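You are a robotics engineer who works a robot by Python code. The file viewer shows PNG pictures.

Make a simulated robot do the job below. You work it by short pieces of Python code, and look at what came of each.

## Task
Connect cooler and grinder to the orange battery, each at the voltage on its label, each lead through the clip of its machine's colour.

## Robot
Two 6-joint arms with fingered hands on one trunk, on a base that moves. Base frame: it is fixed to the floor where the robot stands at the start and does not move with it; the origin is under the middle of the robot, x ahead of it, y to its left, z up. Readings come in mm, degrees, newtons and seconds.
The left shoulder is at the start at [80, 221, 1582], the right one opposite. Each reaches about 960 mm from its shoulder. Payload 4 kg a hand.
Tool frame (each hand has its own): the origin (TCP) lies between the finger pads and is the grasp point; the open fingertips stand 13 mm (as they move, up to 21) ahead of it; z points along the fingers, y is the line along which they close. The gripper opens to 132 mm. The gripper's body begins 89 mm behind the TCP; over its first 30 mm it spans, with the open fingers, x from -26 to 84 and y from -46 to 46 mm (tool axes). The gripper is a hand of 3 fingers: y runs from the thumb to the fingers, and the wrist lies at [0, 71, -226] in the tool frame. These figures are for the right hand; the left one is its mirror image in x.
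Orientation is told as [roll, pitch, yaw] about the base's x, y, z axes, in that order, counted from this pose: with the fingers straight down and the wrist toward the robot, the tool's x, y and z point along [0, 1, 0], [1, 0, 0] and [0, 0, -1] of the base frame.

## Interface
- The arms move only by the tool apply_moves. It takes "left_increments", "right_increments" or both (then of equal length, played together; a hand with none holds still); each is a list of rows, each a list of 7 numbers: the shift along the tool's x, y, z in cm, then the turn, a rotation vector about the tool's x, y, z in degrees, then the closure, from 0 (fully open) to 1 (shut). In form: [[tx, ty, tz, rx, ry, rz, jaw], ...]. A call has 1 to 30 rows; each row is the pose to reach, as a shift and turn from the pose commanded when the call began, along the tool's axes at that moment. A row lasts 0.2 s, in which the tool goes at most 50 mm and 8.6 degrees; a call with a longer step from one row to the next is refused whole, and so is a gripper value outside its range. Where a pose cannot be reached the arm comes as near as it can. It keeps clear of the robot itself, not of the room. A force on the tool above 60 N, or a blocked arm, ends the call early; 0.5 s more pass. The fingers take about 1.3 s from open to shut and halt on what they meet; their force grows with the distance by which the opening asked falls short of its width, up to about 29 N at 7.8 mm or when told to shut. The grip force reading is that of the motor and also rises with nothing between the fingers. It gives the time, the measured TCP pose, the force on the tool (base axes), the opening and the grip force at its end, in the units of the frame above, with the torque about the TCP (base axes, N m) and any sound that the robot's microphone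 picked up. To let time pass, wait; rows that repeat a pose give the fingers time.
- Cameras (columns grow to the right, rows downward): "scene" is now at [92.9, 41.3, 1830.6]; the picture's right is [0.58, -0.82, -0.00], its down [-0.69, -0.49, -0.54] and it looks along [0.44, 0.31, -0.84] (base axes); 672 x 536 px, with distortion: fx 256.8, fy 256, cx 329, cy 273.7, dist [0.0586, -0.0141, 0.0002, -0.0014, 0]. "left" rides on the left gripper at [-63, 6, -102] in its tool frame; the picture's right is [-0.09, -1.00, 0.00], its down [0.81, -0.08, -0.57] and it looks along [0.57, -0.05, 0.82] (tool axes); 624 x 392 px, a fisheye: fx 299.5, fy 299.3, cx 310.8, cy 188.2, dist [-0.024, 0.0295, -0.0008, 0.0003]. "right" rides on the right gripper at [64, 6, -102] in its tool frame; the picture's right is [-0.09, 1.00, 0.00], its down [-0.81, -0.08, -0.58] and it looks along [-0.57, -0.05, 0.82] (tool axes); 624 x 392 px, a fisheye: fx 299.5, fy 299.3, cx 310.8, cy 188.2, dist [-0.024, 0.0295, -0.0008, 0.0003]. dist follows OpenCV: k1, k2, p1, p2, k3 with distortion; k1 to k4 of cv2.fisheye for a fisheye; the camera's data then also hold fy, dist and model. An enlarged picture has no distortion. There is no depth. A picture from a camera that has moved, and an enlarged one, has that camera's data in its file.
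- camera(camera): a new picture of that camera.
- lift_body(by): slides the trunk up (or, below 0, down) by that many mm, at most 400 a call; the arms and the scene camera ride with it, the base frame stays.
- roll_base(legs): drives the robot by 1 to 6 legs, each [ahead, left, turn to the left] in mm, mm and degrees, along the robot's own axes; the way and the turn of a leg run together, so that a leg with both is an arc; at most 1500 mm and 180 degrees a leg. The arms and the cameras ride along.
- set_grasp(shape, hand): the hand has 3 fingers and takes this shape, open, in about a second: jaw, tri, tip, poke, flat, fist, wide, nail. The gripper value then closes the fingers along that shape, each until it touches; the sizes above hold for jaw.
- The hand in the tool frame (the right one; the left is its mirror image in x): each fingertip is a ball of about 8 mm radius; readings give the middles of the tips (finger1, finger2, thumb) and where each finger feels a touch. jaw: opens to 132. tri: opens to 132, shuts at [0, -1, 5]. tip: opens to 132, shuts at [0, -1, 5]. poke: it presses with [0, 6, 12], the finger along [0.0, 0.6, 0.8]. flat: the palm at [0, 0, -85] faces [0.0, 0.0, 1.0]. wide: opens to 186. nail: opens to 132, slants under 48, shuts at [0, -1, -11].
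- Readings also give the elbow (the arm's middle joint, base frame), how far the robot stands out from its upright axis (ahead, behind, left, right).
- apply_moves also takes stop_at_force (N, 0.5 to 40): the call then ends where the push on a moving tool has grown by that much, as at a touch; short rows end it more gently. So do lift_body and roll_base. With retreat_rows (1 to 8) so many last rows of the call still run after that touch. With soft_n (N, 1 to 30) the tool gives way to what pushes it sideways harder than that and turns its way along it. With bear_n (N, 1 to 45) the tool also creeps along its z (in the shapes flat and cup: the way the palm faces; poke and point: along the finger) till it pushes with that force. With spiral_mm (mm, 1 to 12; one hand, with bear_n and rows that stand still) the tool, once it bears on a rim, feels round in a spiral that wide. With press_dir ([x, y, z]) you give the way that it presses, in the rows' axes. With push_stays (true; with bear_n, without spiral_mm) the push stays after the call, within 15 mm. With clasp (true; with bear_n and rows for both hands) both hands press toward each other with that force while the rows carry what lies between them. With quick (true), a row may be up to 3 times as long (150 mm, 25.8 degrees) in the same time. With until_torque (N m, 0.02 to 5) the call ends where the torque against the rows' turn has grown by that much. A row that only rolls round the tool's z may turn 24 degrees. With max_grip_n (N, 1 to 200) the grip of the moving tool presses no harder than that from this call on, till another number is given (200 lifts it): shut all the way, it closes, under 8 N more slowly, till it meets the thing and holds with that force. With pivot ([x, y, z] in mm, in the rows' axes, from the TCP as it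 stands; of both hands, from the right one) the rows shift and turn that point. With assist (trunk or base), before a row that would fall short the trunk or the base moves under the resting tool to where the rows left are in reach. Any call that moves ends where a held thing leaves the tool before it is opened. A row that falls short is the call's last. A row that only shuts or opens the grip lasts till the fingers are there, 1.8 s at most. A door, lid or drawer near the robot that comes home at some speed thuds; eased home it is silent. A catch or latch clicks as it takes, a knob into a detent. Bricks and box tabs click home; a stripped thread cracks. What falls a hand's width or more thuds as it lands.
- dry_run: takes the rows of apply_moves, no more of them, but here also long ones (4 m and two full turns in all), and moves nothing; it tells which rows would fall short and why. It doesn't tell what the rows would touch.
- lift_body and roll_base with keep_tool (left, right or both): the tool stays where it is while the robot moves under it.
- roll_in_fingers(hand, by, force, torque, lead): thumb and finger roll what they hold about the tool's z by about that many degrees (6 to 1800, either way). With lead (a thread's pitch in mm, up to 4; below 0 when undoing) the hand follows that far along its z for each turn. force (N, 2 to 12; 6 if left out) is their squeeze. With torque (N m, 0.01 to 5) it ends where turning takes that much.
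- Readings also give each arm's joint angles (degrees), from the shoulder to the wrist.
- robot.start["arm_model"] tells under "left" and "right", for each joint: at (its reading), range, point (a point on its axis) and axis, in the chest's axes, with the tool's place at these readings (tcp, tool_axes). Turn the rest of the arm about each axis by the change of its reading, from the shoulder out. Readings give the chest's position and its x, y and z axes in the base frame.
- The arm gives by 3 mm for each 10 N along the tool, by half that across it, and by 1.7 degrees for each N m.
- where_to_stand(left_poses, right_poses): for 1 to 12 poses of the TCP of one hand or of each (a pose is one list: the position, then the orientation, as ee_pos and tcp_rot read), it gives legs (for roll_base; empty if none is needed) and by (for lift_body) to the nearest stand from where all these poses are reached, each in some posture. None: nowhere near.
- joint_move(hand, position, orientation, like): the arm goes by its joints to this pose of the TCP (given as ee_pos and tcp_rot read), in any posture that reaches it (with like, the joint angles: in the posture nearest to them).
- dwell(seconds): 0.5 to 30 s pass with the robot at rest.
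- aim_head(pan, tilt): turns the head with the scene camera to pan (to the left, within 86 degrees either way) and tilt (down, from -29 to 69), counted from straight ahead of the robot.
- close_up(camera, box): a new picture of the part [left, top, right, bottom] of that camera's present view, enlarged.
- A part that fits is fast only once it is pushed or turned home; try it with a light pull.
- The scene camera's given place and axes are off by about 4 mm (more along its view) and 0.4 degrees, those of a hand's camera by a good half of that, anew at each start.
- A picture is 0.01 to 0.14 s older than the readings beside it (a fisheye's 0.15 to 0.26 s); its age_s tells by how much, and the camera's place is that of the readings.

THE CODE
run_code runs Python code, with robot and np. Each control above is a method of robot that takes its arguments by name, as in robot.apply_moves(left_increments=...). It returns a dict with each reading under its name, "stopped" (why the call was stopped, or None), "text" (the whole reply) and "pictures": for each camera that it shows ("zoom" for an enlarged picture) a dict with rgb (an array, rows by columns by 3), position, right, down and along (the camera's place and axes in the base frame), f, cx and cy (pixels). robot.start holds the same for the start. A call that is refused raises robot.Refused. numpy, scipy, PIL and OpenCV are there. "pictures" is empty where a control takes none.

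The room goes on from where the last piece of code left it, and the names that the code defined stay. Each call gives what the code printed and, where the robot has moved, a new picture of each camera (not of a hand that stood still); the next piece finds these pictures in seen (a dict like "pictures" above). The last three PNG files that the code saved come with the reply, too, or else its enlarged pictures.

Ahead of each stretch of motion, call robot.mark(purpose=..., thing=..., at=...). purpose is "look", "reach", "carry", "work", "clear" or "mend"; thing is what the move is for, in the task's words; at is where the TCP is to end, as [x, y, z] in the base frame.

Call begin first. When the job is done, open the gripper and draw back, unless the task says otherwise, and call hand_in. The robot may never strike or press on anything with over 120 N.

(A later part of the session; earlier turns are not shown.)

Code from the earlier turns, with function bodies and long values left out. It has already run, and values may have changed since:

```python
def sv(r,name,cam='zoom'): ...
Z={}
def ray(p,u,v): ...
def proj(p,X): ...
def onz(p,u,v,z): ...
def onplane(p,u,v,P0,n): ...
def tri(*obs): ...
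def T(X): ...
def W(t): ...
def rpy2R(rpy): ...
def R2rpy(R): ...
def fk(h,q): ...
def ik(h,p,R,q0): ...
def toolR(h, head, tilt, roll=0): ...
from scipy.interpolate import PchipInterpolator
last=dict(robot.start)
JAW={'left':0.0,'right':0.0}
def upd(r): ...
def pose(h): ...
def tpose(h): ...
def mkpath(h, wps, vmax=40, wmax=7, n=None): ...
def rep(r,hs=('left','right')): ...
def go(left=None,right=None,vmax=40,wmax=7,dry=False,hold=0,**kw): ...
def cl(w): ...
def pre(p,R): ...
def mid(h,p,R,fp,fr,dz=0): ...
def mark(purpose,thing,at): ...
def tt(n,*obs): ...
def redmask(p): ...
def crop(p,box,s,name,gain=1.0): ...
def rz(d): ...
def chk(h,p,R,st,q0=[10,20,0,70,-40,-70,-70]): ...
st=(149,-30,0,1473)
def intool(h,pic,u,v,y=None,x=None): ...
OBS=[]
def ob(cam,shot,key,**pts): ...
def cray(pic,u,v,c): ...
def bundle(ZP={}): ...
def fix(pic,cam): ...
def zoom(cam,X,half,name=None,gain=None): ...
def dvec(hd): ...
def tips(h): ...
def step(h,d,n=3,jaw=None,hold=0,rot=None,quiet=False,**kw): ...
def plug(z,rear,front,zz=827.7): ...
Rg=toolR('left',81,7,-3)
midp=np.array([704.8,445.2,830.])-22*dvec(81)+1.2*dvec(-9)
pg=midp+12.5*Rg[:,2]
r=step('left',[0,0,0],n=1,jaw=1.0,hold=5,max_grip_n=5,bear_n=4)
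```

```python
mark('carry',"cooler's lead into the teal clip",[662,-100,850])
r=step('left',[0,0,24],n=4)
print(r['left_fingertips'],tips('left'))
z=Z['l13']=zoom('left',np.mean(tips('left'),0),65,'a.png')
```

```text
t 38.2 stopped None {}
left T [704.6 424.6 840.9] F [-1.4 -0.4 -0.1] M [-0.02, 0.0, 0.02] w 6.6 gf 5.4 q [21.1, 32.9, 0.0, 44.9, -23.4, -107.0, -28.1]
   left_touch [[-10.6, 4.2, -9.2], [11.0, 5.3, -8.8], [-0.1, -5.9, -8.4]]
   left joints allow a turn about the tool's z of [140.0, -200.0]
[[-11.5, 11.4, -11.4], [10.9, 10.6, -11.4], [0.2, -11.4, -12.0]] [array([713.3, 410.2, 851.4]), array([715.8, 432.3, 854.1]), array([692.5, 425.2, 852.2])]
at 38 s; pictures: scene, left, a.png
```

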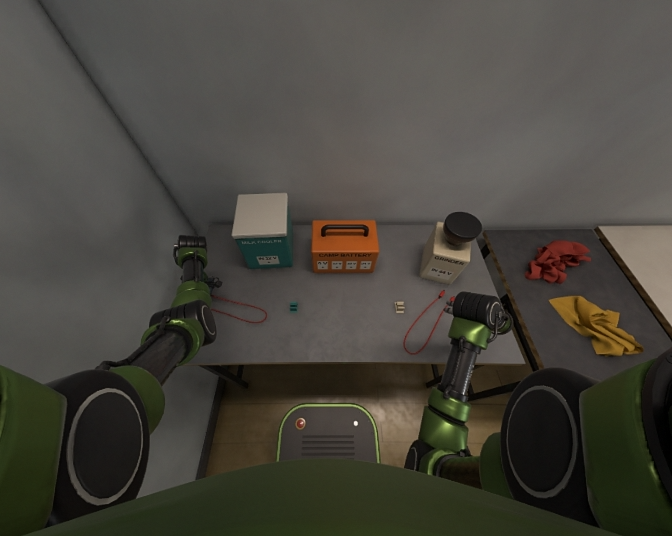

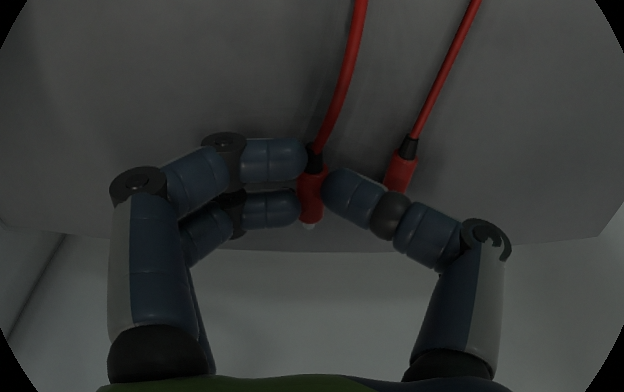

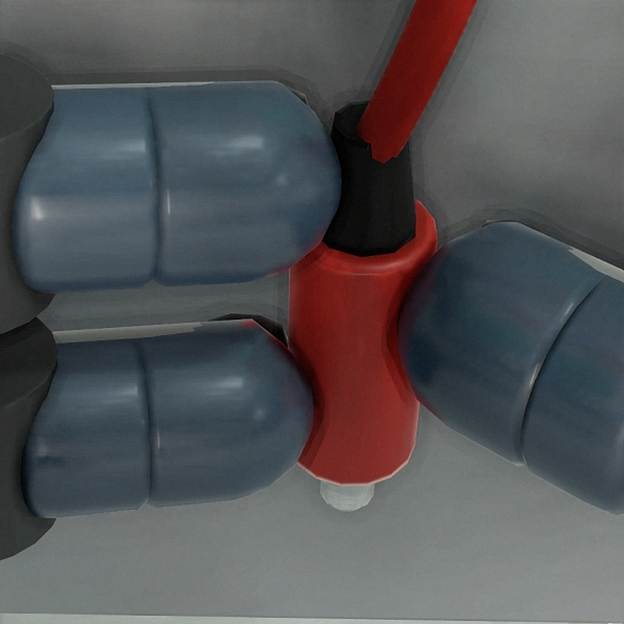

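```python
HOLD13=dict(z=Z['l13'],pose=tpose('left'))
wp=[([698,402,868],toolR('left',62,10,-2),None),([686,325,935],toolR('left',28,14),None),([668,170,1000],toolR('left',-25,14),None),([660,-25,975],toolR('left',-80,12),None)]
go(left=wp,vmax=30,wmax=6.8,dry=True)
for p_,R_,_ in wp: print(*chk('left',p_,R_,st))
```

```text
30 every row is in reach
left fingertips at the last pose, as now bent (base frame): [[545.0, 345.0, 984.0], [561.0, 328.0, 989.0], [570.0, 352.0, 987.0]]
[  16.3   24.     0.    63.   -33.6 -108.1  -45.1] 0.0 7 [ 404.9  242.8 1147. ] [ 731.1  337.8 1092.4]
[   6.    10.1    0.    93.2  -43.3 -103.9  -73.6] 0.0 11 [ 327.4  201.2 1111.1] [ 667.   236.9 1153.8]
[  -9.7    0.6    0.   115.9  -34.8  -91.3 -109.1] 0.0 24 [ 266.7  183.4 1099. ] [ 584.6  129.  1218.8]
[ -27.2    4.3    0.   107.6  -15.7  -73.6 -139.2] 0.0 33 [ 283.7  160.4 1102.5] [ 578.2    8.9 1195.6]
at 38 s; pictures: scene
```

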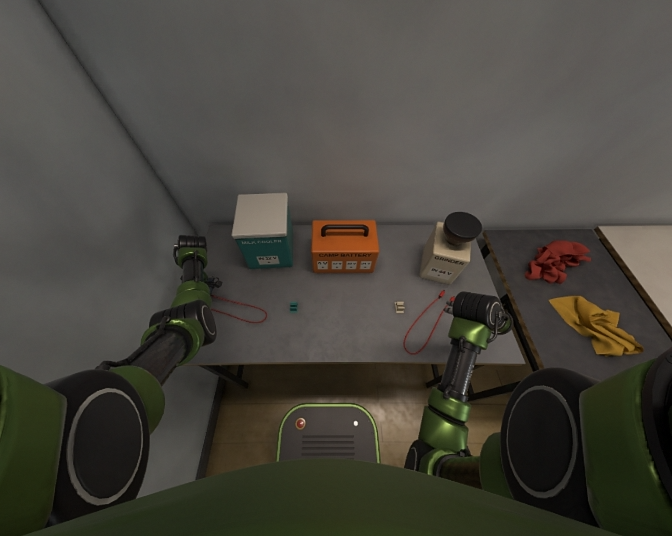

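```python
r=go(left=wp,vmax=30,wmax=6.8)
print(r['left_fingertips'])
Z['s4']=zoom('scene',[660,200,860],95,'a.png')
z=Z['l14']=zoom('left',np.mean(tips('left'),0),65,'b.png')
```

```text
t 44.8 stopped None {}
left T [658.3 -24.8 975.5] F [-0.1  0.7 -0.3] M [-0.02, 0.02, 0.01] w 6.6 gf 4.9 q [-26.8, 3.5, 0.0, 108.9, -15.3, -74.1, -139.6]
   left_touch [[-11.2, 3.9, -9.5], [11.3, 5.3, -8.0], [0.5, -6.0, -8.6]]
   left joints allow a turn about the tool's z of [20.0, -70.0]
[[-11.4, 10.0, -11.0], [10.9, 10.6, -11.4], [0.5, -11.8, -13.4]]
at 45 s; pictures: scene, left, a.png, b.png
```

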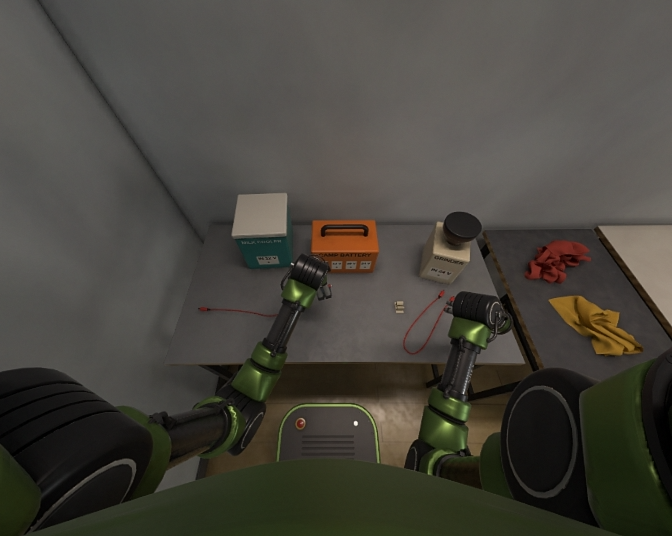

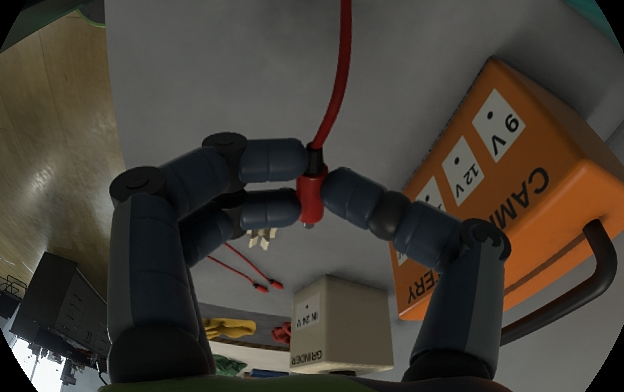

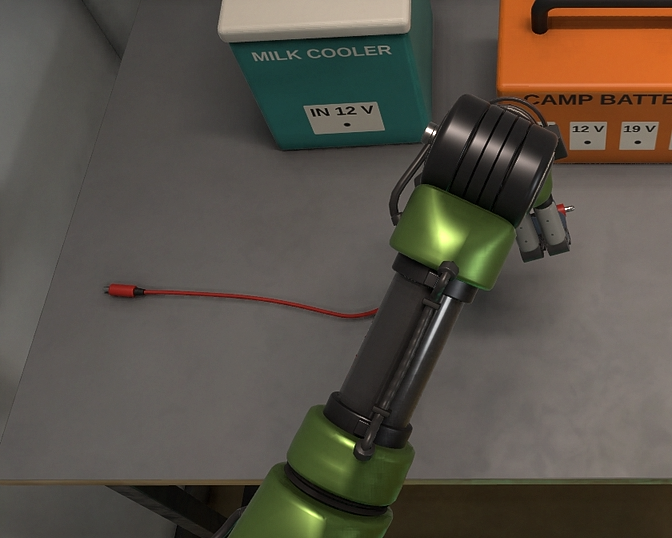

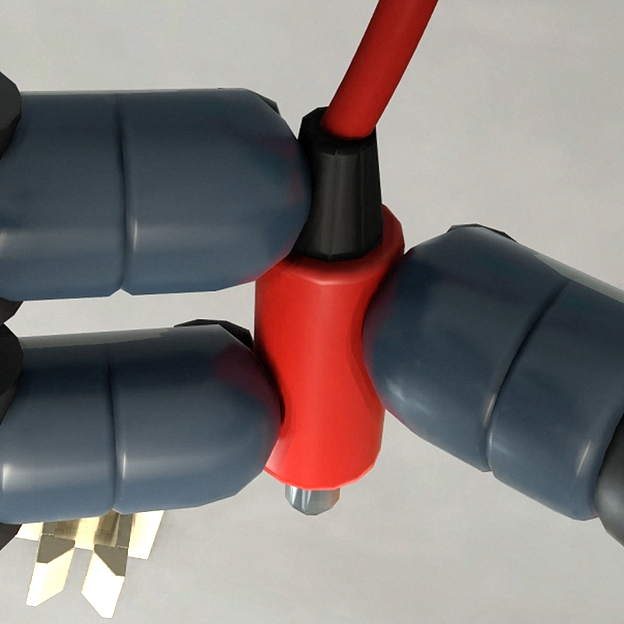

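```python
s=fix(Z['s2l'],'scene')
tc=np.array([T(onz(s,*q,846)) for q in [(504,264),(538,264),(501,296),(535,296)]]);print('teal top',tc,tc.mean(0))
bc=np.array([T(onz(fix(Z['s2c'],'scene'),*q,846)) for q in [(272,156),(374,156),(287,257),(389,257)]]);print('beige',bc.mean(0))
print('q2 rel',T(onz(Z['s4'],145,292,826)),[T(onz(Z['s4'],*q,822)) for q in [(250,298),(300,308),(345,316),(378,311)]])
r=go(left=[([660,-78,968],toolR('left',-84,12),None)],vmax=15)
Z['s5']=zoom('scene',[660,200,860],95,'a.png')
```

```text
teal top [[670.4 106.4 846. ]
 [670.3  82.8 846. ]
 [646.3 106.7 846. ]
 [646.2  83.5 846. ]] [658.3  94.9 846. ]
beige [ 657.4 -303.2  846. ]
q2 rel [652.2 401.  826. ] [array([646.4, 290.3, 822. ]), array([634.7, 235.8, 822. ]), array([625.4, 187.4, 822. ]), array([630.8, 153.4, 822. ])]
t 47.1 stopped None {}
left T [659.8 -77.  967.5] F [-0.3  0.9 -0.2] M [-0.02, 0.01, -0.01] w 6.7 gf 5.6 q [-32.3, 7.3, 0.0, 103.0, -16.9, -72.3, -137.7]
   left_touch [[-11.0, 4.4, -8.4], [10.9, 4.6, -7.9], [0.2, -5.4, -9.4]]
   left joints allow a turn about the tool's z of [30.0, -70.0]
at 47 s; pictures: scene, left, a.png
```

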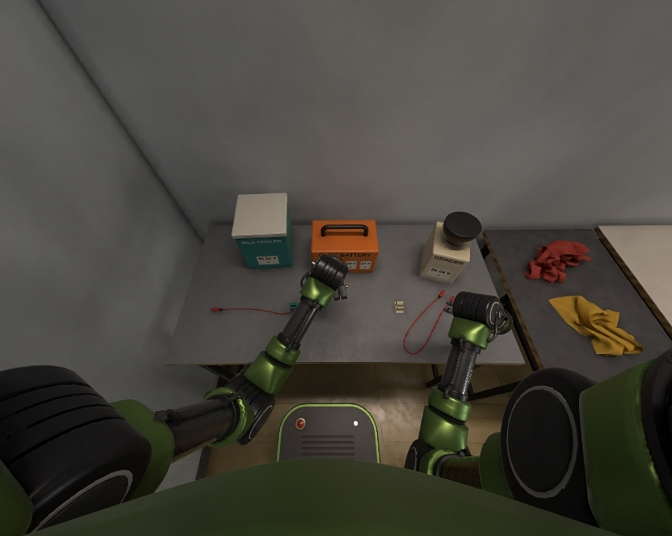

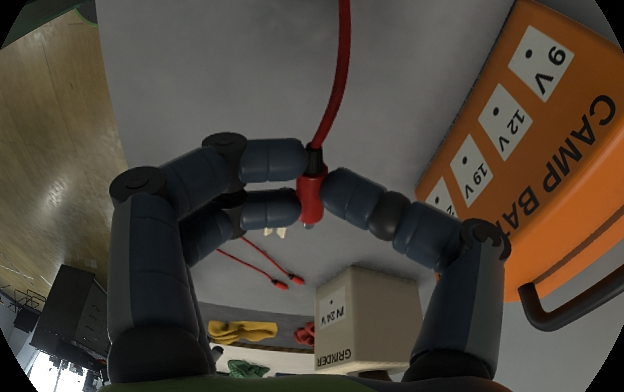

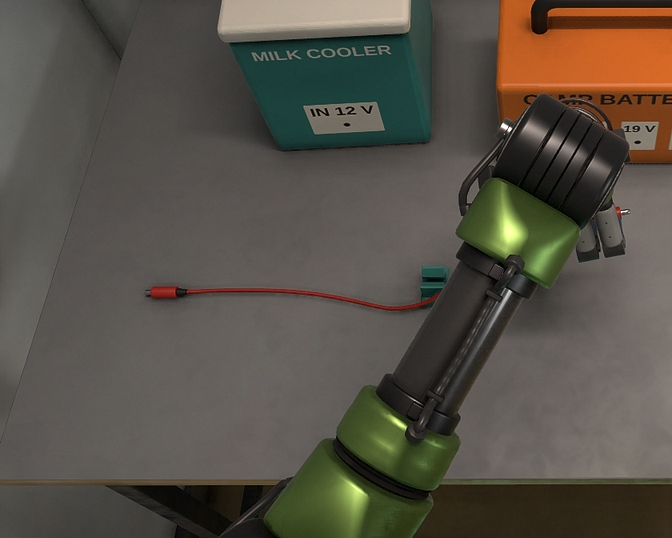

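```python
wp=[([664,-45,1020],toolR('left',-84,0),None),([672,5,1065],toolR('left',-84,-12),None)]
for p_,R_,_ in wp: print(*chk('left',p_,R_,st))
r=go(left=wp,vmax=20,wmax=4)
Z['s6']=zoom('scene',[660,200,860],95,'a.png')
Z['l15']=zoom('left',[658,95,846],60,'b.png',gain=1.3)
```

```text
[ -33.6   12.7    0.   105.7  -24.2  -86.  -145.7] 0.0 26 [ 324.4  124.5 1116.1] [ 589.7  -52.4 1245.5]
[ -32.3   16.5    0.   107.6  -31.6  -94.9 -157.2] 0.0 15 [ 345.7  114.1 1124.9] [ 602.6  -49.  1285.6]
t 49.3 stopped None {}
left T [ 672.1    6.3 1064.3] F [-0.5 -0.4 -0.3] M [-0.02, -0.01, 0.02] w 6.7 gf 4.7 q [-31.8, 15.7, 0.0, 109.0, -31.5, -94.9, -157.4]
   left_touch [[-11.6, 3.6, -9.0], [11.7, 4.4, -7.1], [0.2, -5.3, -8.8]]
   left joints allow a turn about the tool's z of [10.0, -50.0]
at 49 s; pictures: scene, left, a.png, b.png
```

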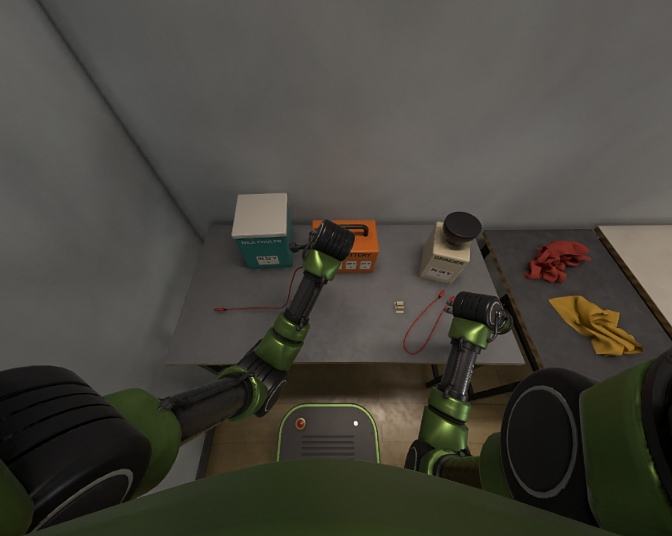

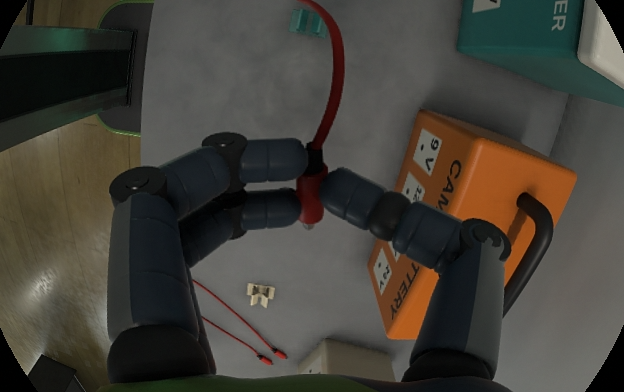

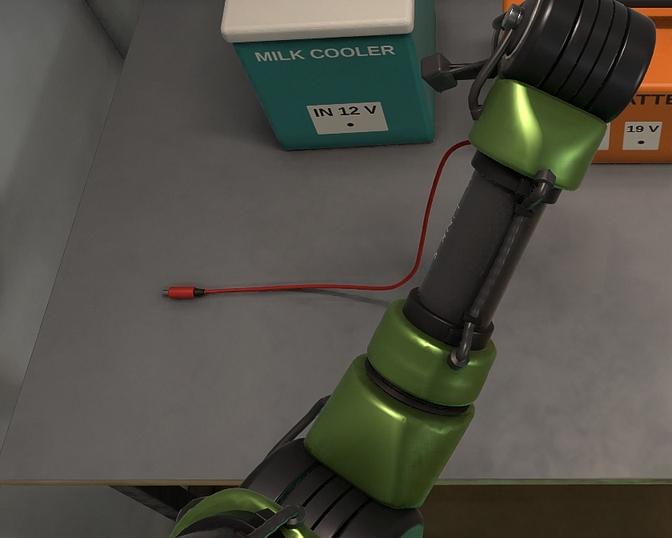

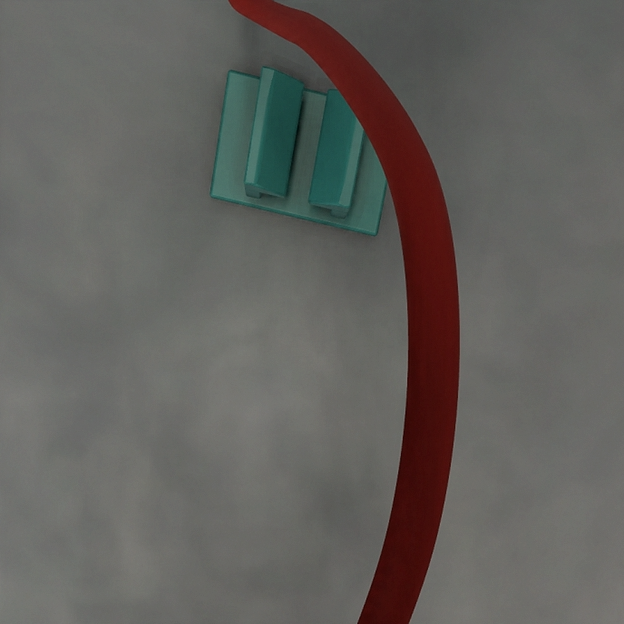

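```python
def dens(pts,n=400):
    pts=np.array(pts,float);s=np.r_[0,np.cumsum(np.linalg.norm(np.diff(pts,axis=0),axis=1))]
    return PchipInterpolator(s,pts)(np.linspace(0,s[-1],n))
def stereo(pa,A_,pb,B_):
    Bd=dens(B_);out=[]
    for a in A_:
        best=min((tri((pa,*a),(pb,*b))+(b,) for b in Bd),key=lambda t:t[1][0])
        print(a,T(best[0]),best[1],best[2].round());out.append(T(best[0]))
    return np.array(out)
C=stereo(Z['s6'],[(468,143),(455,148),(444,162),(437,182),(429,210),(424,237),(417,265),(408,280),(392,287),(360,287)],Z['l15'],[(383,622),(420,480),(434,350),(425,220),(400,140),(360,75),(320,35),(280,18),(250,3),(235,-8)])
```

```text
(468, 143) [ 671.4   41.6 1081.5] [0.0, 0.0] [419. 484.]
(455, 148) [ 670.5   52.9 1075.3] [0.0, 0.0] [434. 324.]
(444, 162) [ 668.7   64.1 1056.1] [0.0, 0.0] [419. 192.]
(437, 182) [ 667.    73.6 1025.6] [0.0, 0.0] [395. 129.]
(429, 210) [663.9  86.  980.4] [0.0, 0.0] [365.  82.]
(424, 237) [663.5  97.4 927.3] [0.0, 0.0] [357.  72.]
(417, 265) [659.5 111.3 873.1] [0.0, 0.0] [338.  50.]
(408, 280) [637.8 115.7 883.7] [1.4, 1.4] [236.  -7.]
(392, 287) [636.5 126.8 867.7] [8.6, 8.6] [235.  -8.]
(360, 287) [635.4 142.6 869.1] [24.3, 24.3] [235.  -8.]
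at 49 s; pictures: none, as the robot has not moved
```

```python
wp=[([674,-12,1022],toolR('left',-84,-19),None)]
for p_,R_,_ in wp: print(*chk('left',p_,R_,st))
r=go(left=wp,vmax=10,wmax=3)
Z['s7']=zoom('scene',[660,170,860],60,'a.png')
Z['l16']=zoom('left',[658,95,846],50,'b.png',gain=1.5)
```

```text
[ -36.5   17.5    0.    97.   -38.1  -91.4 -153.5] 0.0 18 [ 344.8  102.  1127.4] [ 607.4  -92.4 1235.3]
t 51.1 stopped None {}
left T [ 675.   -13.4 1022.1] F [ 0.7 -0.2 -0.1] M [-0.03, 0.01, 0.0] w 6.7 gf 4.6 q [-36.2, 16.9, 0.0, 98.1, -38.2, -91.6, -153.8]
   left_touch [[-11.2, 4.3, -8.5], [11.0, 5.1, -8.3], [0.1, -5.0, -8.0]]
   left joints allow a turn about the tool's z of [20.0, -50.0]
at 51 s; pictures: scene, left, a.png, b.png
```

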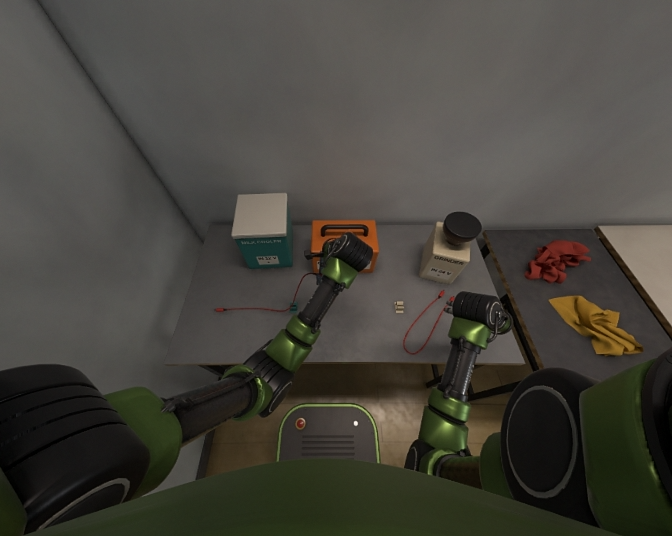

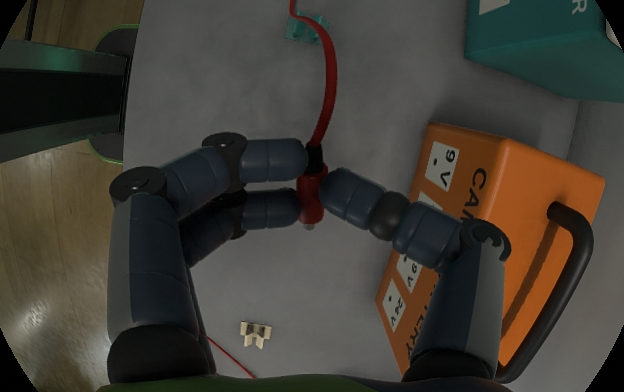

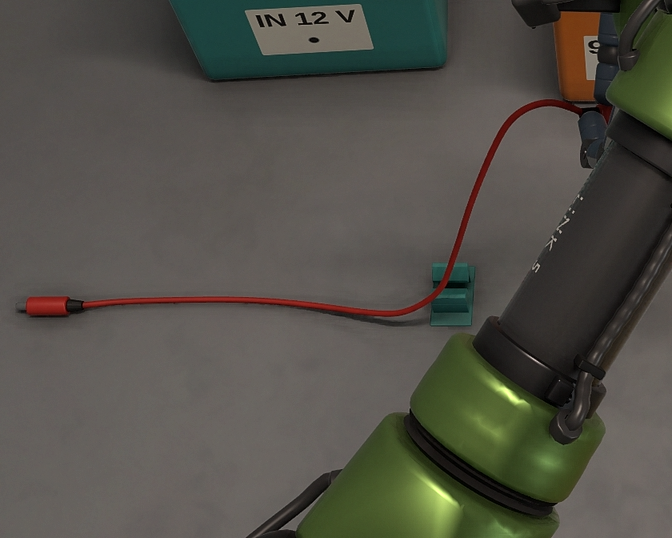

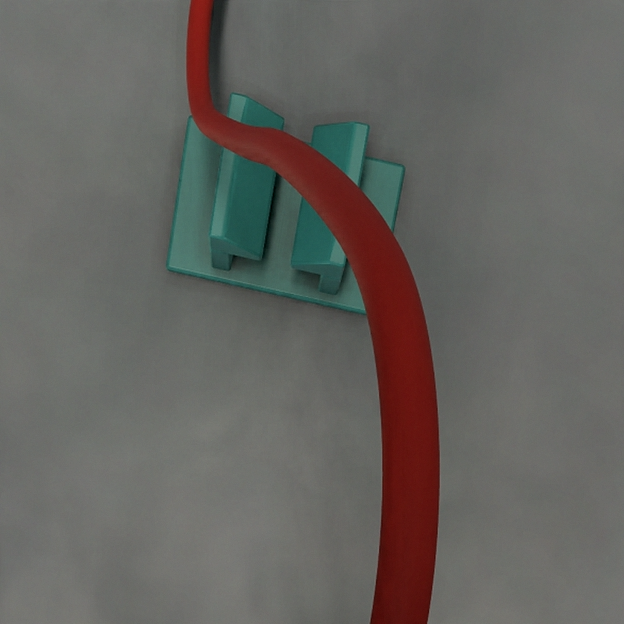

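```python
C=stereo(Z['s7'],[(462,228),(455,255),(448,277),(438,294),(424,305),(405,312),(385,314)],Z['l16'],[(360,220),(320,178),(280,150),(245,138),(215,125),(202,105),(199,60),(202,0)])
wp=[([710,-10,1022],toolR('left',-84,-19),None)]
r=go(left=wp,vmax=10,wmax=3)
Z['s8']=zoom('scene',[660,150,860],45,'a.png')
Z['l17']=zoom('left',[658,95,846],50,'b.png',gain=1.5)
```

```text
(462, 228) [645.1  74.2 948.8] [0.0, 0.0] [200.  87.]
(455, 255) [657.2  86.2 887.2] [0.0, 0.0] [304. 165.]
(448, 277) [660.2  95.5 848. ] [0.0, 0.0] [323. 180.]
(438, 294) [638.   97.8 870. ] [0.0, 0.0] [201.  94.]
(424, 305) [635.5 108.1 858.6] [0.0, 0.0] [199.  47.]
(405, 312) [634.3 120.1 848.9] [1.6, 1.6] [202.   0.]
(385, 314) [634.7 129.2 839.6] [7.4, 7.4] [202.   1.]
t 52.6 stopped None {}
left T [ 709.3  -11.5 1023.5] F [-0.2 -0.1  0. ] M [-0.01, 0.01, 0.01] w 6.4 gf 5.4 q [-33.6, 20.9, 0.0, 92.5, -37.1, -88.9, -154.6]
   left_touch [[-10.7, 4.2, -8.3], [9.6, 5.3, -7.6], [0.4, -5.5, -9.4]]
   left joints allow a turn about the tool's z of [10.0, -60.0]
at 53 s; pictures: scene, left, a.png, b.png
```

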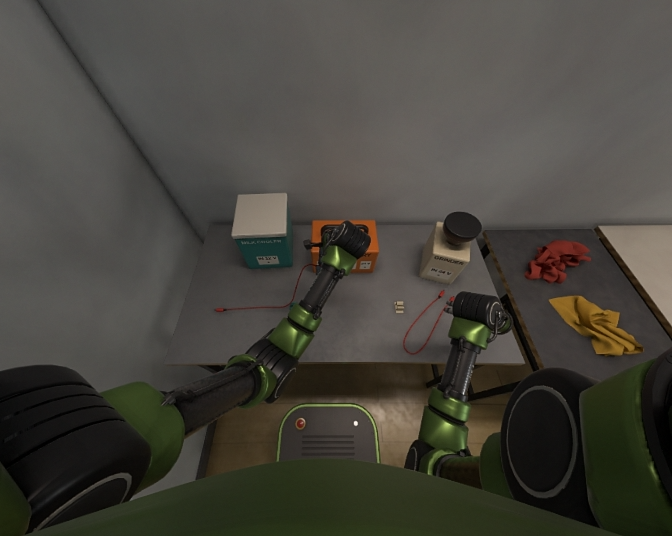

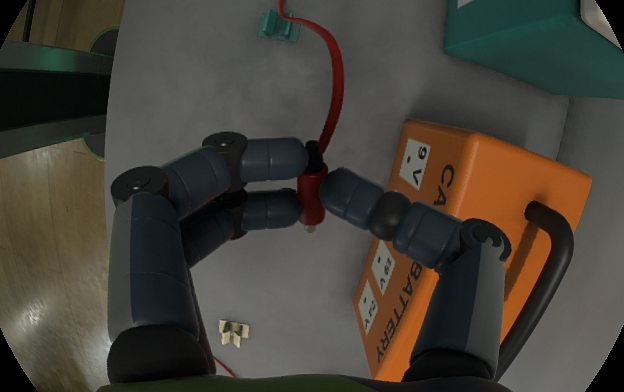

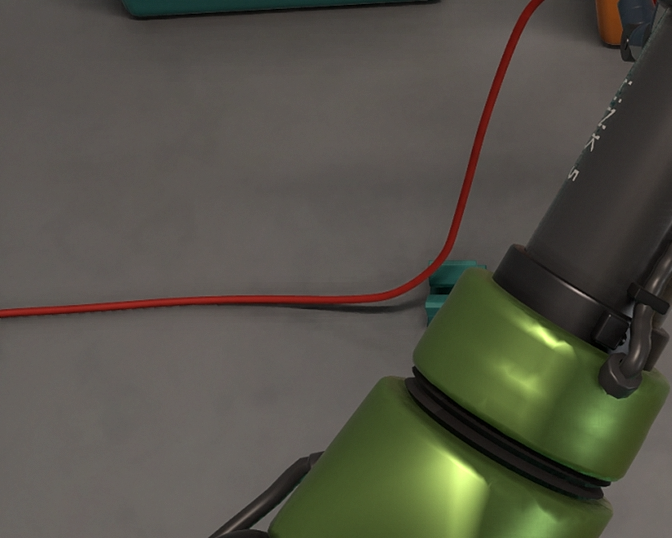

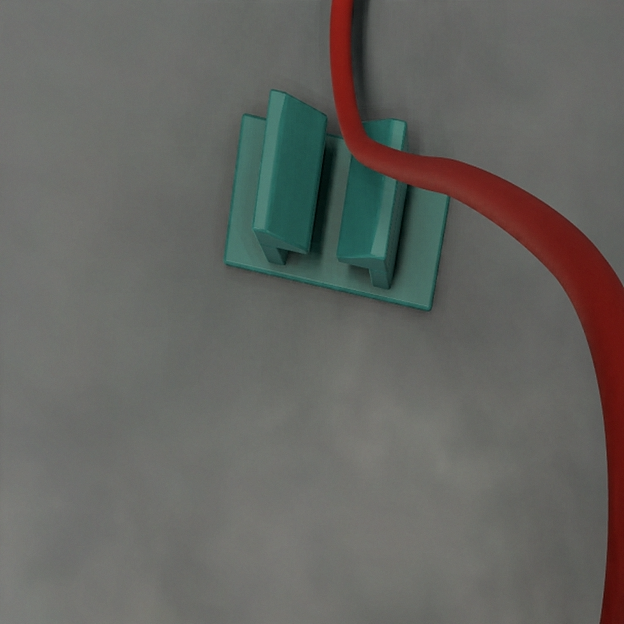

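```python
wp=[([706,-14,996],toolR('left',-84,-22),None)]
r=go(left=wp,vmax=8,wmax=3)
Z['s9']=zoom('scene',[660,130,850],30,'a.png')
Z['l18']=zoom('left',[658,95,846],50,'b.png',gain=1.5)
```

```text
t 54.2 stopped None {}
left T [706.5 -12.2 995.1] F [-0.1  0.3  0.1] M [0.0, 0.02, -0.01] w 5.6 gf 5.4 q [-35.0, 20.4, 0.0, 87.4, -40.2, -86.2, -151.9]
   left_touch [[-8.3, 4.3, -4.9], [9.2, 4.0, -5.2], [1.0, -5.8, -7.7]]
   left joints allow a turn about the tool's z of [20.0, -60.0]
at 54 s; pictures: scene, left, a.png, b.png
```

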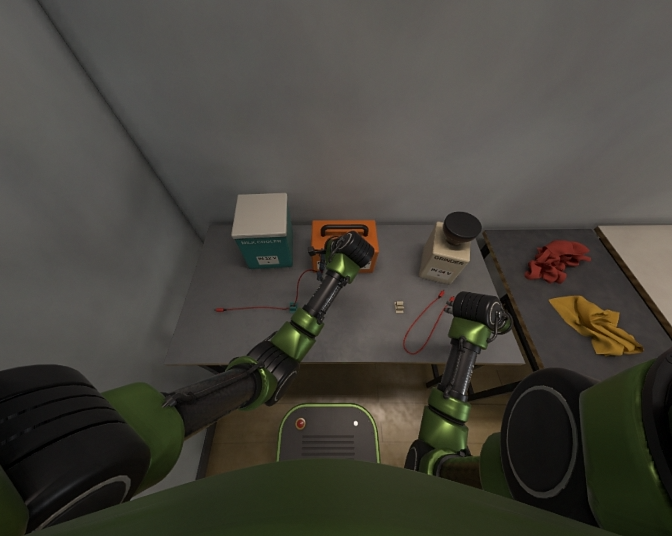

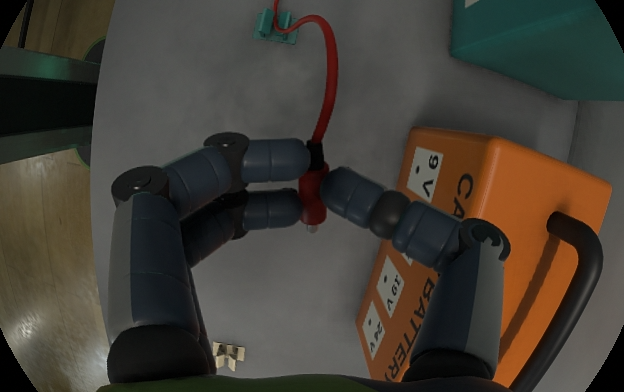

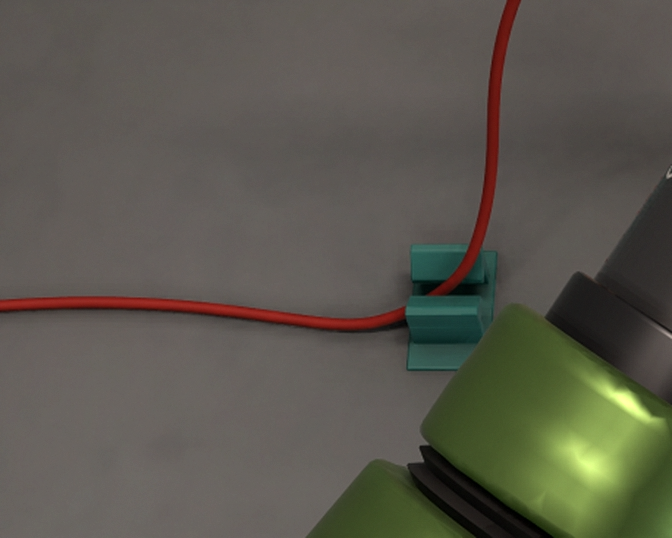

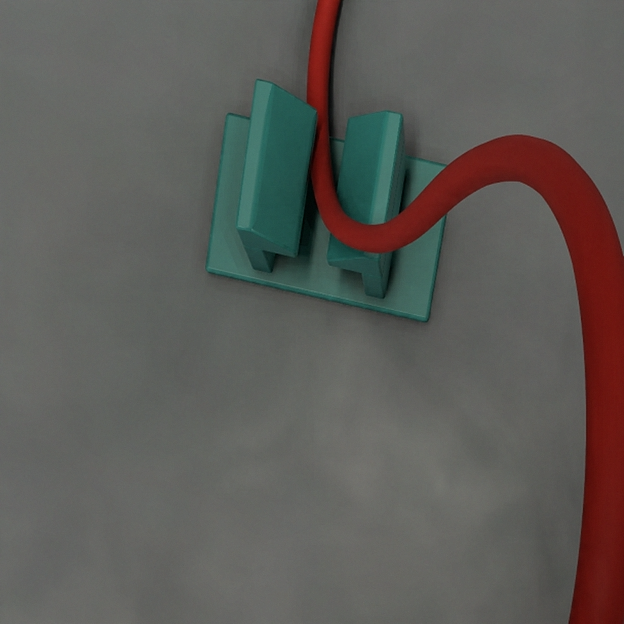

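```python
z=Z['l19']=zoom('left',np.mean(tips('left'),0),65,'a.png',gain=1.6)
print(last['left_fingertips'])
Z['s10']=zoom('scene',np.mean(tips('left'),0),22,'b.png')
```

```text
[[-11.3, 10.2, -10.1], [12.5, 10.4, -11.0], [-0.2, -11.9, -12.2]]
at 54 s; pictures: a.png, b.png
```

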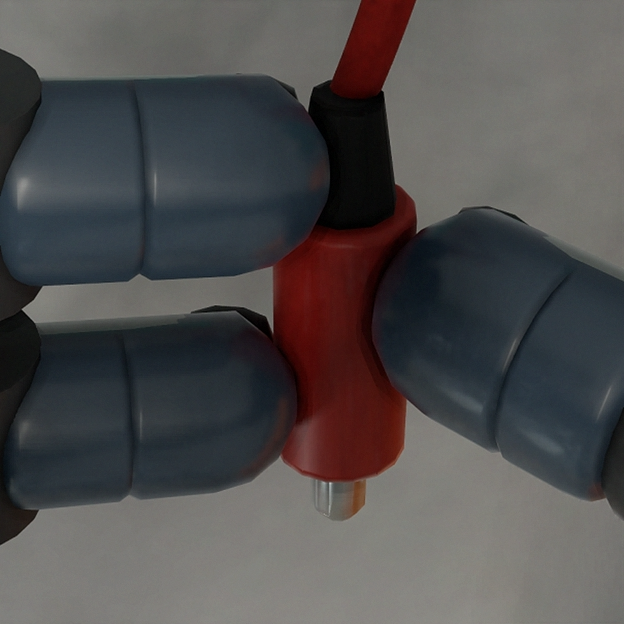

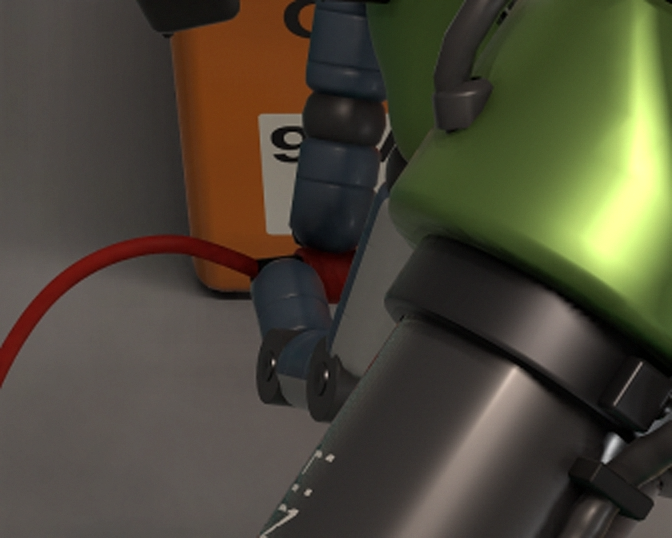

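```python
wp=[([690,-55,950],toolR('left',-84,-5),None),([668,-110,890],toolR('left',-82,8),None),([662,-135,852],toolR('left',-80,10),None)]
for p_,R_,_ in wp: print(*chk('left',p_,R_,st))
r=go(left=wp,vmax=16,wmax=4)
Z['s11']=zoom('scene',[660,95,840],22,'a.png')
Z['s12']=zoom('scene',[660,110,840],85,'b.png')
z=Z['l20']=zoom('left',np.mean(tips('left'),0),65,'c.png',gain=1.6)
```

```text
[ -34.7   15.6    0.    89.2  -28.8  -76.7 -141.5] 0.0 31 [ 338.3  112.  1122.9] [ 617.8  -81.9 1174.7]
[ -37.4   12.     0.    84.   -25.2  -63.7 -126.9] 0.0 45 [ 316.5  120.5 1114.8] [ 589.6  -88.7 1113.3]
[ -40.    13.4    0.    75.5  -28.5  -58.2 -117.8] 0.0 54 [ 320.1  110.7 1117.8] [ 581.6 -108.7 1074.1]
t 55.9 stopped stopped in row 7 (left hand): the held thing left the tool; the commanded pose is now the measured one {'heard': 'thud'}
left T [695.6 -39.7 964.6] F [-0.9  0.2 -0.8] M [0.01, -0.02, -0.04] w 0.1 gf 4.3 q [-34.7, 16.8, 0.0, 89.8, -32.5, -80.4, -144.8]
   left joints allow a turn about the tool's z of [20.0, -70.0]
   heard thud
   stopped in row 7 (left hand) the held thing left the tool; the commanded pose is now the measured one
at 56 s; pictures: scene, left, a.png, b.png, c.png
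```

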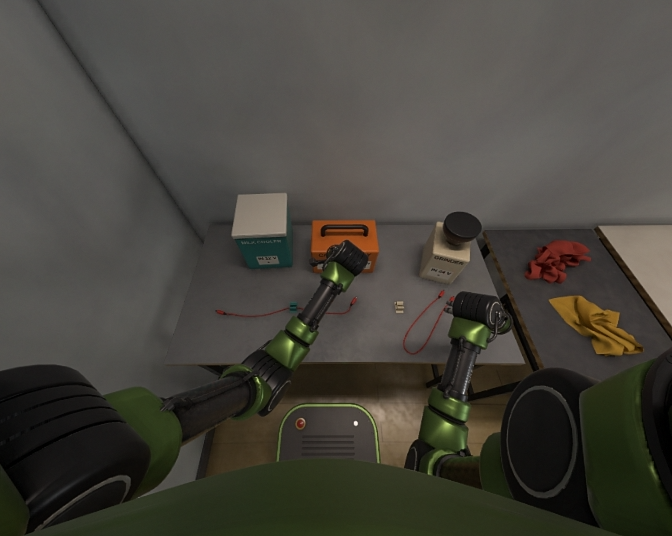

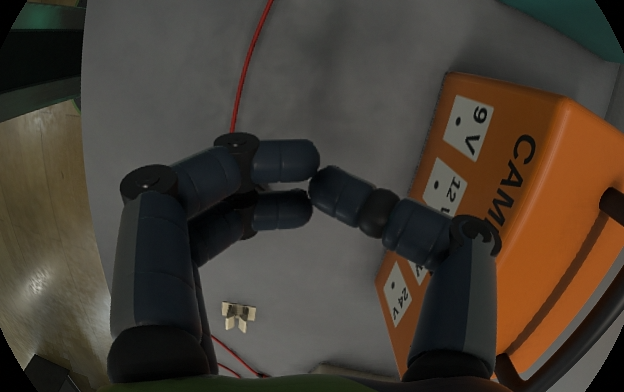

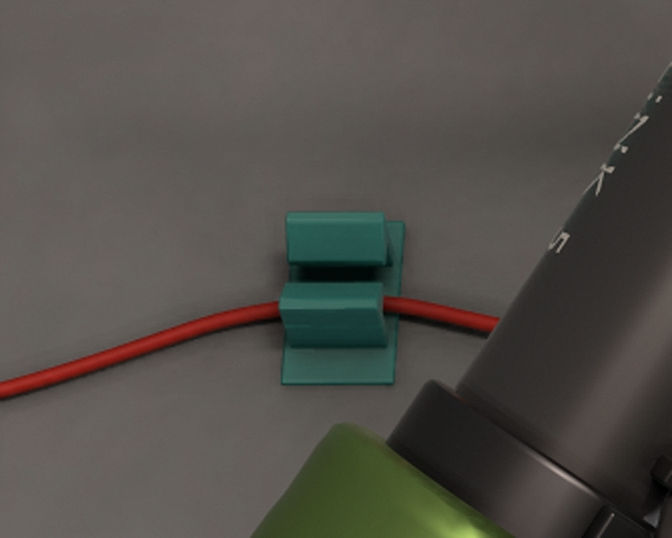

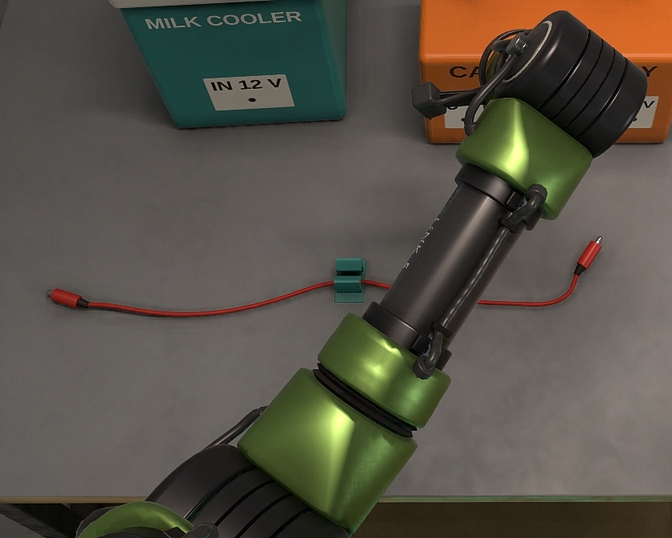

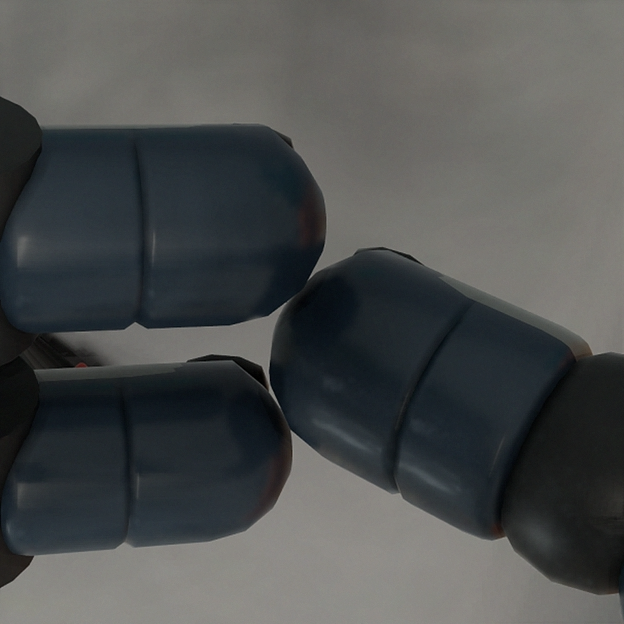

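```python
z=Z['s13']=zoom('scene',[685,-130,826],14,'a.png')
z2=Z['s14']=zoom('scene',[648,345,826],14,'b.png')
z3=Z['l21']=zoom('left',[810,-69,870],45,'c.png',gain=1.5)
```

```text
at 56 s; pictures: a.png, b.png, c.png
```

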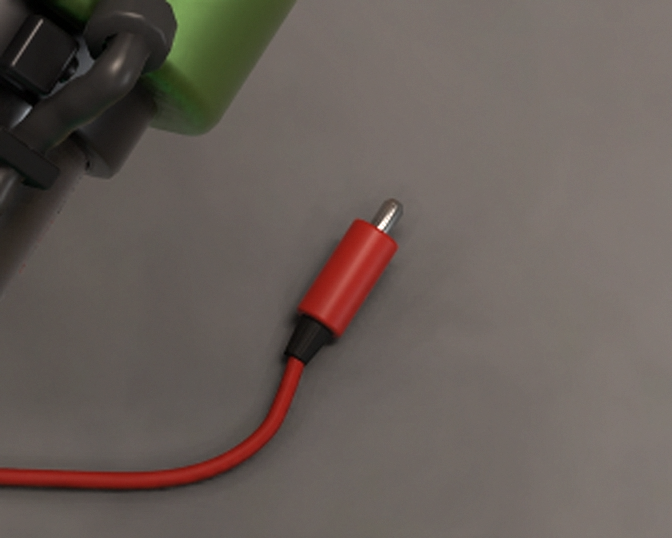

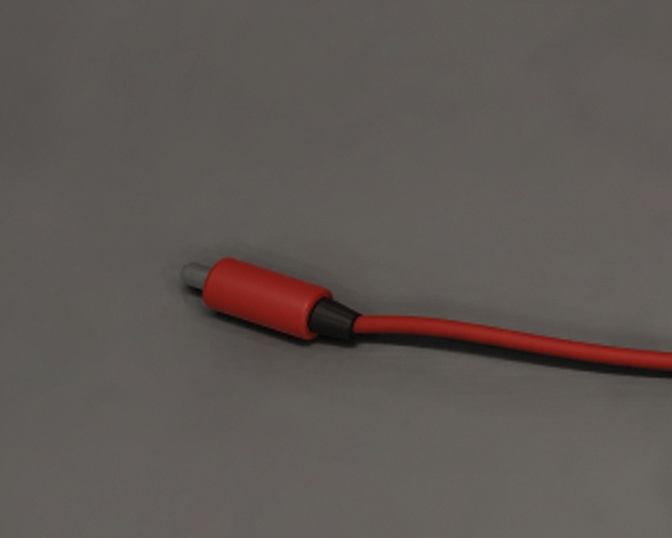

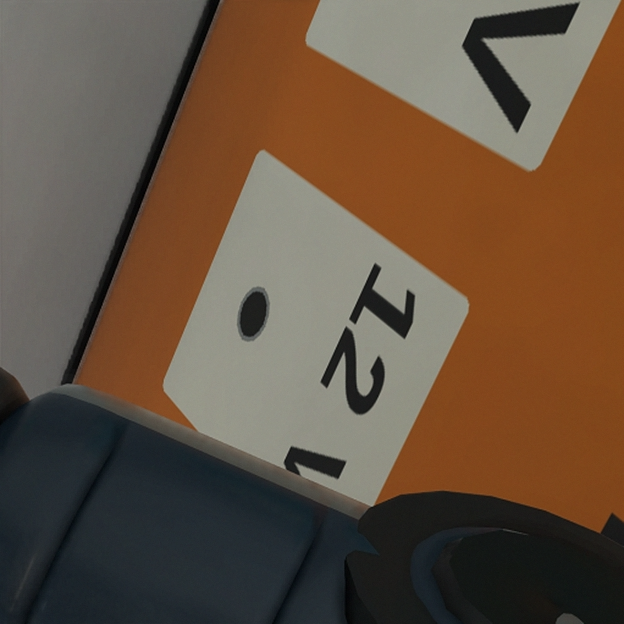

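```python
def ob(cam,shot,key,**pts):
    for n,(u,v) in pts.items(): OBS.append((cam,shot,Z[key].get('raw',Z[key]),u,v,n))
ob('left','L4','l4',q1rel=(320,192),q1pin=(274,529))
ob('left','L21','l21',b12=(253.5,313.5))
ob('left','L15','l15',tNL=(229,70),tNR=(210,198),tFR=(377,236))
ob('left','L17','l17',tNL=(244,114),tNR=(225,264),tFR=(431,310))
ob('left','L18','l18',tNL=(227,113),tNR=(206,271),tFR=(429,322))
ob('scene','S11','s11',tNL=(282,384),tNR=(393,384),tFR=(404,222))
PT=bundle({'q1rel':(826.3,0.7),'tNL':(820.5,0.8)})
for n in ('b12','b24','cS','gS','tNL','tNR','tFR','kNL','q1rel','p1rel','p1pin','p2rel','p2pin'): print(n,PT[n])
ZP=826.5
def refix(k): Z[k]={**fix(Z[k]['raw'],Z[k]['cam']),'show':Z[k]['show']};return Z[k]
ra,fr,hd=plug(refix('s13'),(321,322),(377,235),ZP);print(T(onz(Z['s13'],297,355,ZP)),T(onz(Z['s13'],398,200,ZP)))
ra2,fr2,hd2=plug(refix('s14'),(320,314),(217,281),ZP)
```

```text
scene [1.19, 0.04, 4.35, -0.18, 0.17, 0.24]
left [-0.97, -0.68, -2.78, -0.08, 0.13, 0.13]
right [-1.66, -1.28, -4.7, 0.23, 0.01, 0.04]
cost 28.92476335765074 454
{'L0': [-0.17, 0.33, 0.34, -0.03, -0.01, -0.04], 'L1': [0.63, 0.34, -0.66, -0.01, 0.03, 0.01], 'L15': [0.31, 0.71, 0.49, -0.15, 0.05, 0.03], 'L17': [-0.6, -0.71, -0.53, 0.14, -0.09, -0.04], 'L18': [0.29, 0.08, 0.06, -0.01, 0.04, 0.02], 'L2': [-0.41, -0.19, 0.52, 0.0, -0.01, 0.05], 'L21': [0.34, -0.08, -0.15, 0.01, 0.05, -0.0], 'L3': [-0.06, -0.17, -0.05, 0.01, -0.0, -0.0], 'L4': [0.39, -0.68, -0.05, 0.05, 0.03, 0.0], 'R1': [-0.06, -0.29, -0.25, 0.07, 0.01, -0.01], 'R2': [-0.06, 0.19, 0.06, -0.04, -0.01, 0.02], 'S0': [-0.02, 0.01, -0.19, -0.0, 0.01, 0.01], 'S1': [0.05, -0.06, 0.01, 0.03, 0.02, -0.02], 'S11': [-0.1, 0.02, -0.02, -0.01, -0.05, 0.01], 'S2': [0.09, 0.04, 0.24, -0.03, 0.03, 0.02]}
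b12 [807.8 -69.8 869.4]
b24 [ 807.2 -181.4  869.4]
cS [833.9 199.8 870.1]
gS [ 767.  -459.5  869.5]
tNL [636.4 111.  820.3]
tNR [636.2  83.3 819.7]
tFR [680.   83.3 819.2]
kNL [ 633.8 -289.5  819.9]
q1rel [697.7 408.7 826.9]
p1rel [ 690.1 -457.9  827. ]
p1pin [ 722.7 -484.8  827. ]
p2rel [ 664.5 -488.5  827. ]
p2pin [ 697.1 -515.9  827. ]
rear [ 669.3 -126.2  826.5] front [ 691.7 -140.6  826.5] head -32.9 len 26.7
[ 661.  -120.1  826.5] [ 700.9 -146.2  826.5]
rear [636.  348.5 826.5] front [644.4 373.8 826.5] head 71.7 len 26.7
at 56 s; pictures: none, as the robot has not moved
```

```python
Rg=toolR('right',-33,5,3)
midp=np.r_[fr[:2],830.5]-22.5*dvec(-33)
pg=midp+12*Rg[:,2];print(pg)
wl=[([712,40,945],toolR('left',-83,15),cl(30)),([735,135,915],toolR('left',-82,35),cl(60))]
wr=[([610,-330,950],toolR('right',-28,18),cl(60)),([662,-160,885],toolR('right',-33,8,2),cl(24)),(pg+[0,0,22],Rg,cl(24))]
for p_,R_,_ in wl: print(*chk('left',p_,R_,st))
for p_,R_,_ in wr+[([775,-70,862],toolR('right',0,5,3),0),([787,-70,862],toolR('right',0,5,-8),0)]: print(*chk('right',p_,R_,st))
go(left=wl,right=wr,vmax=30,dry=True)
```

```text
[ 674.  -128.4  818.6]
[ -14.     6.3    0.    99.6   -2.8  -63.8 -153.2] 0.0 19 [ 301.6  171.4 1105.1] [ 630.7   89.4 1162.9]
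[   7.4    6.     0.    90.3   29.   -54.9 -172. ] 9.9 0 [ 301.3  200.2 1104.7] [ 642.5  244.3 1105.3]
[  -2.7   -3.4    0.   111.   -45.8 -109.9  -68.2] 0.0 5 [ 240.6 -250.6 1096.7] [ 577.6 -234.8 1164.6]
[ -19.6   11.6    0.    82.8  -31.3 -115.   -44.3] 17.5 0 [ 331.2 -213.7 1113.9] [ 655.4  -98.5 1103.4]
[ -21.7   18.8    0.    66.9  -25.9 -113.2  -37.9] 0.0 2 [ 371.1 -193.3 1131.1] [ 685.6  -68.3 1068.7]
[-24.5  35.7   0.   43.3 -35.1 -92.1 -60.7] 0.0 23 [ 452.2 -147.6 1191.7] [ 751.3  -11.1 1090.2]
[-27.6  50.7   0.   12.1 -43.5 -86.3 -48.6] 4.5 10 [ 503.3 -105.5 1266.3] [ 758.1   27.8 1077.2]
18 left hand would fall short: row 17, 18 (row 17: joint 6 at its end (1 is at the shoulder); short by 11.0 mm and 2.0 degrees; another posture of the arm reaches the last pose; with assist the robot looks for a place from which the rows are in reach)
right hand would fall short: row 10, 11, 12, 13, 14, 15, 16, 17, 18 (row 10: joint 5 at its end (1 is at the shoulder); short by 19.0 mm and 1.0 degrees; no clear posture reaches the last pose from here; it does with the base 71.0 mm ahead and 71.0 to the left; it does with the tool turned by [21.0, 21.0, 3.0] degrees about the base axes; with assist the robot looks for a place from which the rows are in reach)
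left fingertips at the last pose, as now bent (base frame): [[525.0, 525.0, 918.0], [538.0, 510.0, 931.0], [539.0, 525.0, 926.0]]
right fingertips at the last pose, as now bent (base frame): [[622.0, 338.0, 839.0], [646.0, 338.0, 841.0], [635.0, 190.0, 833.0]]
at 56 s; pictures: scene
```

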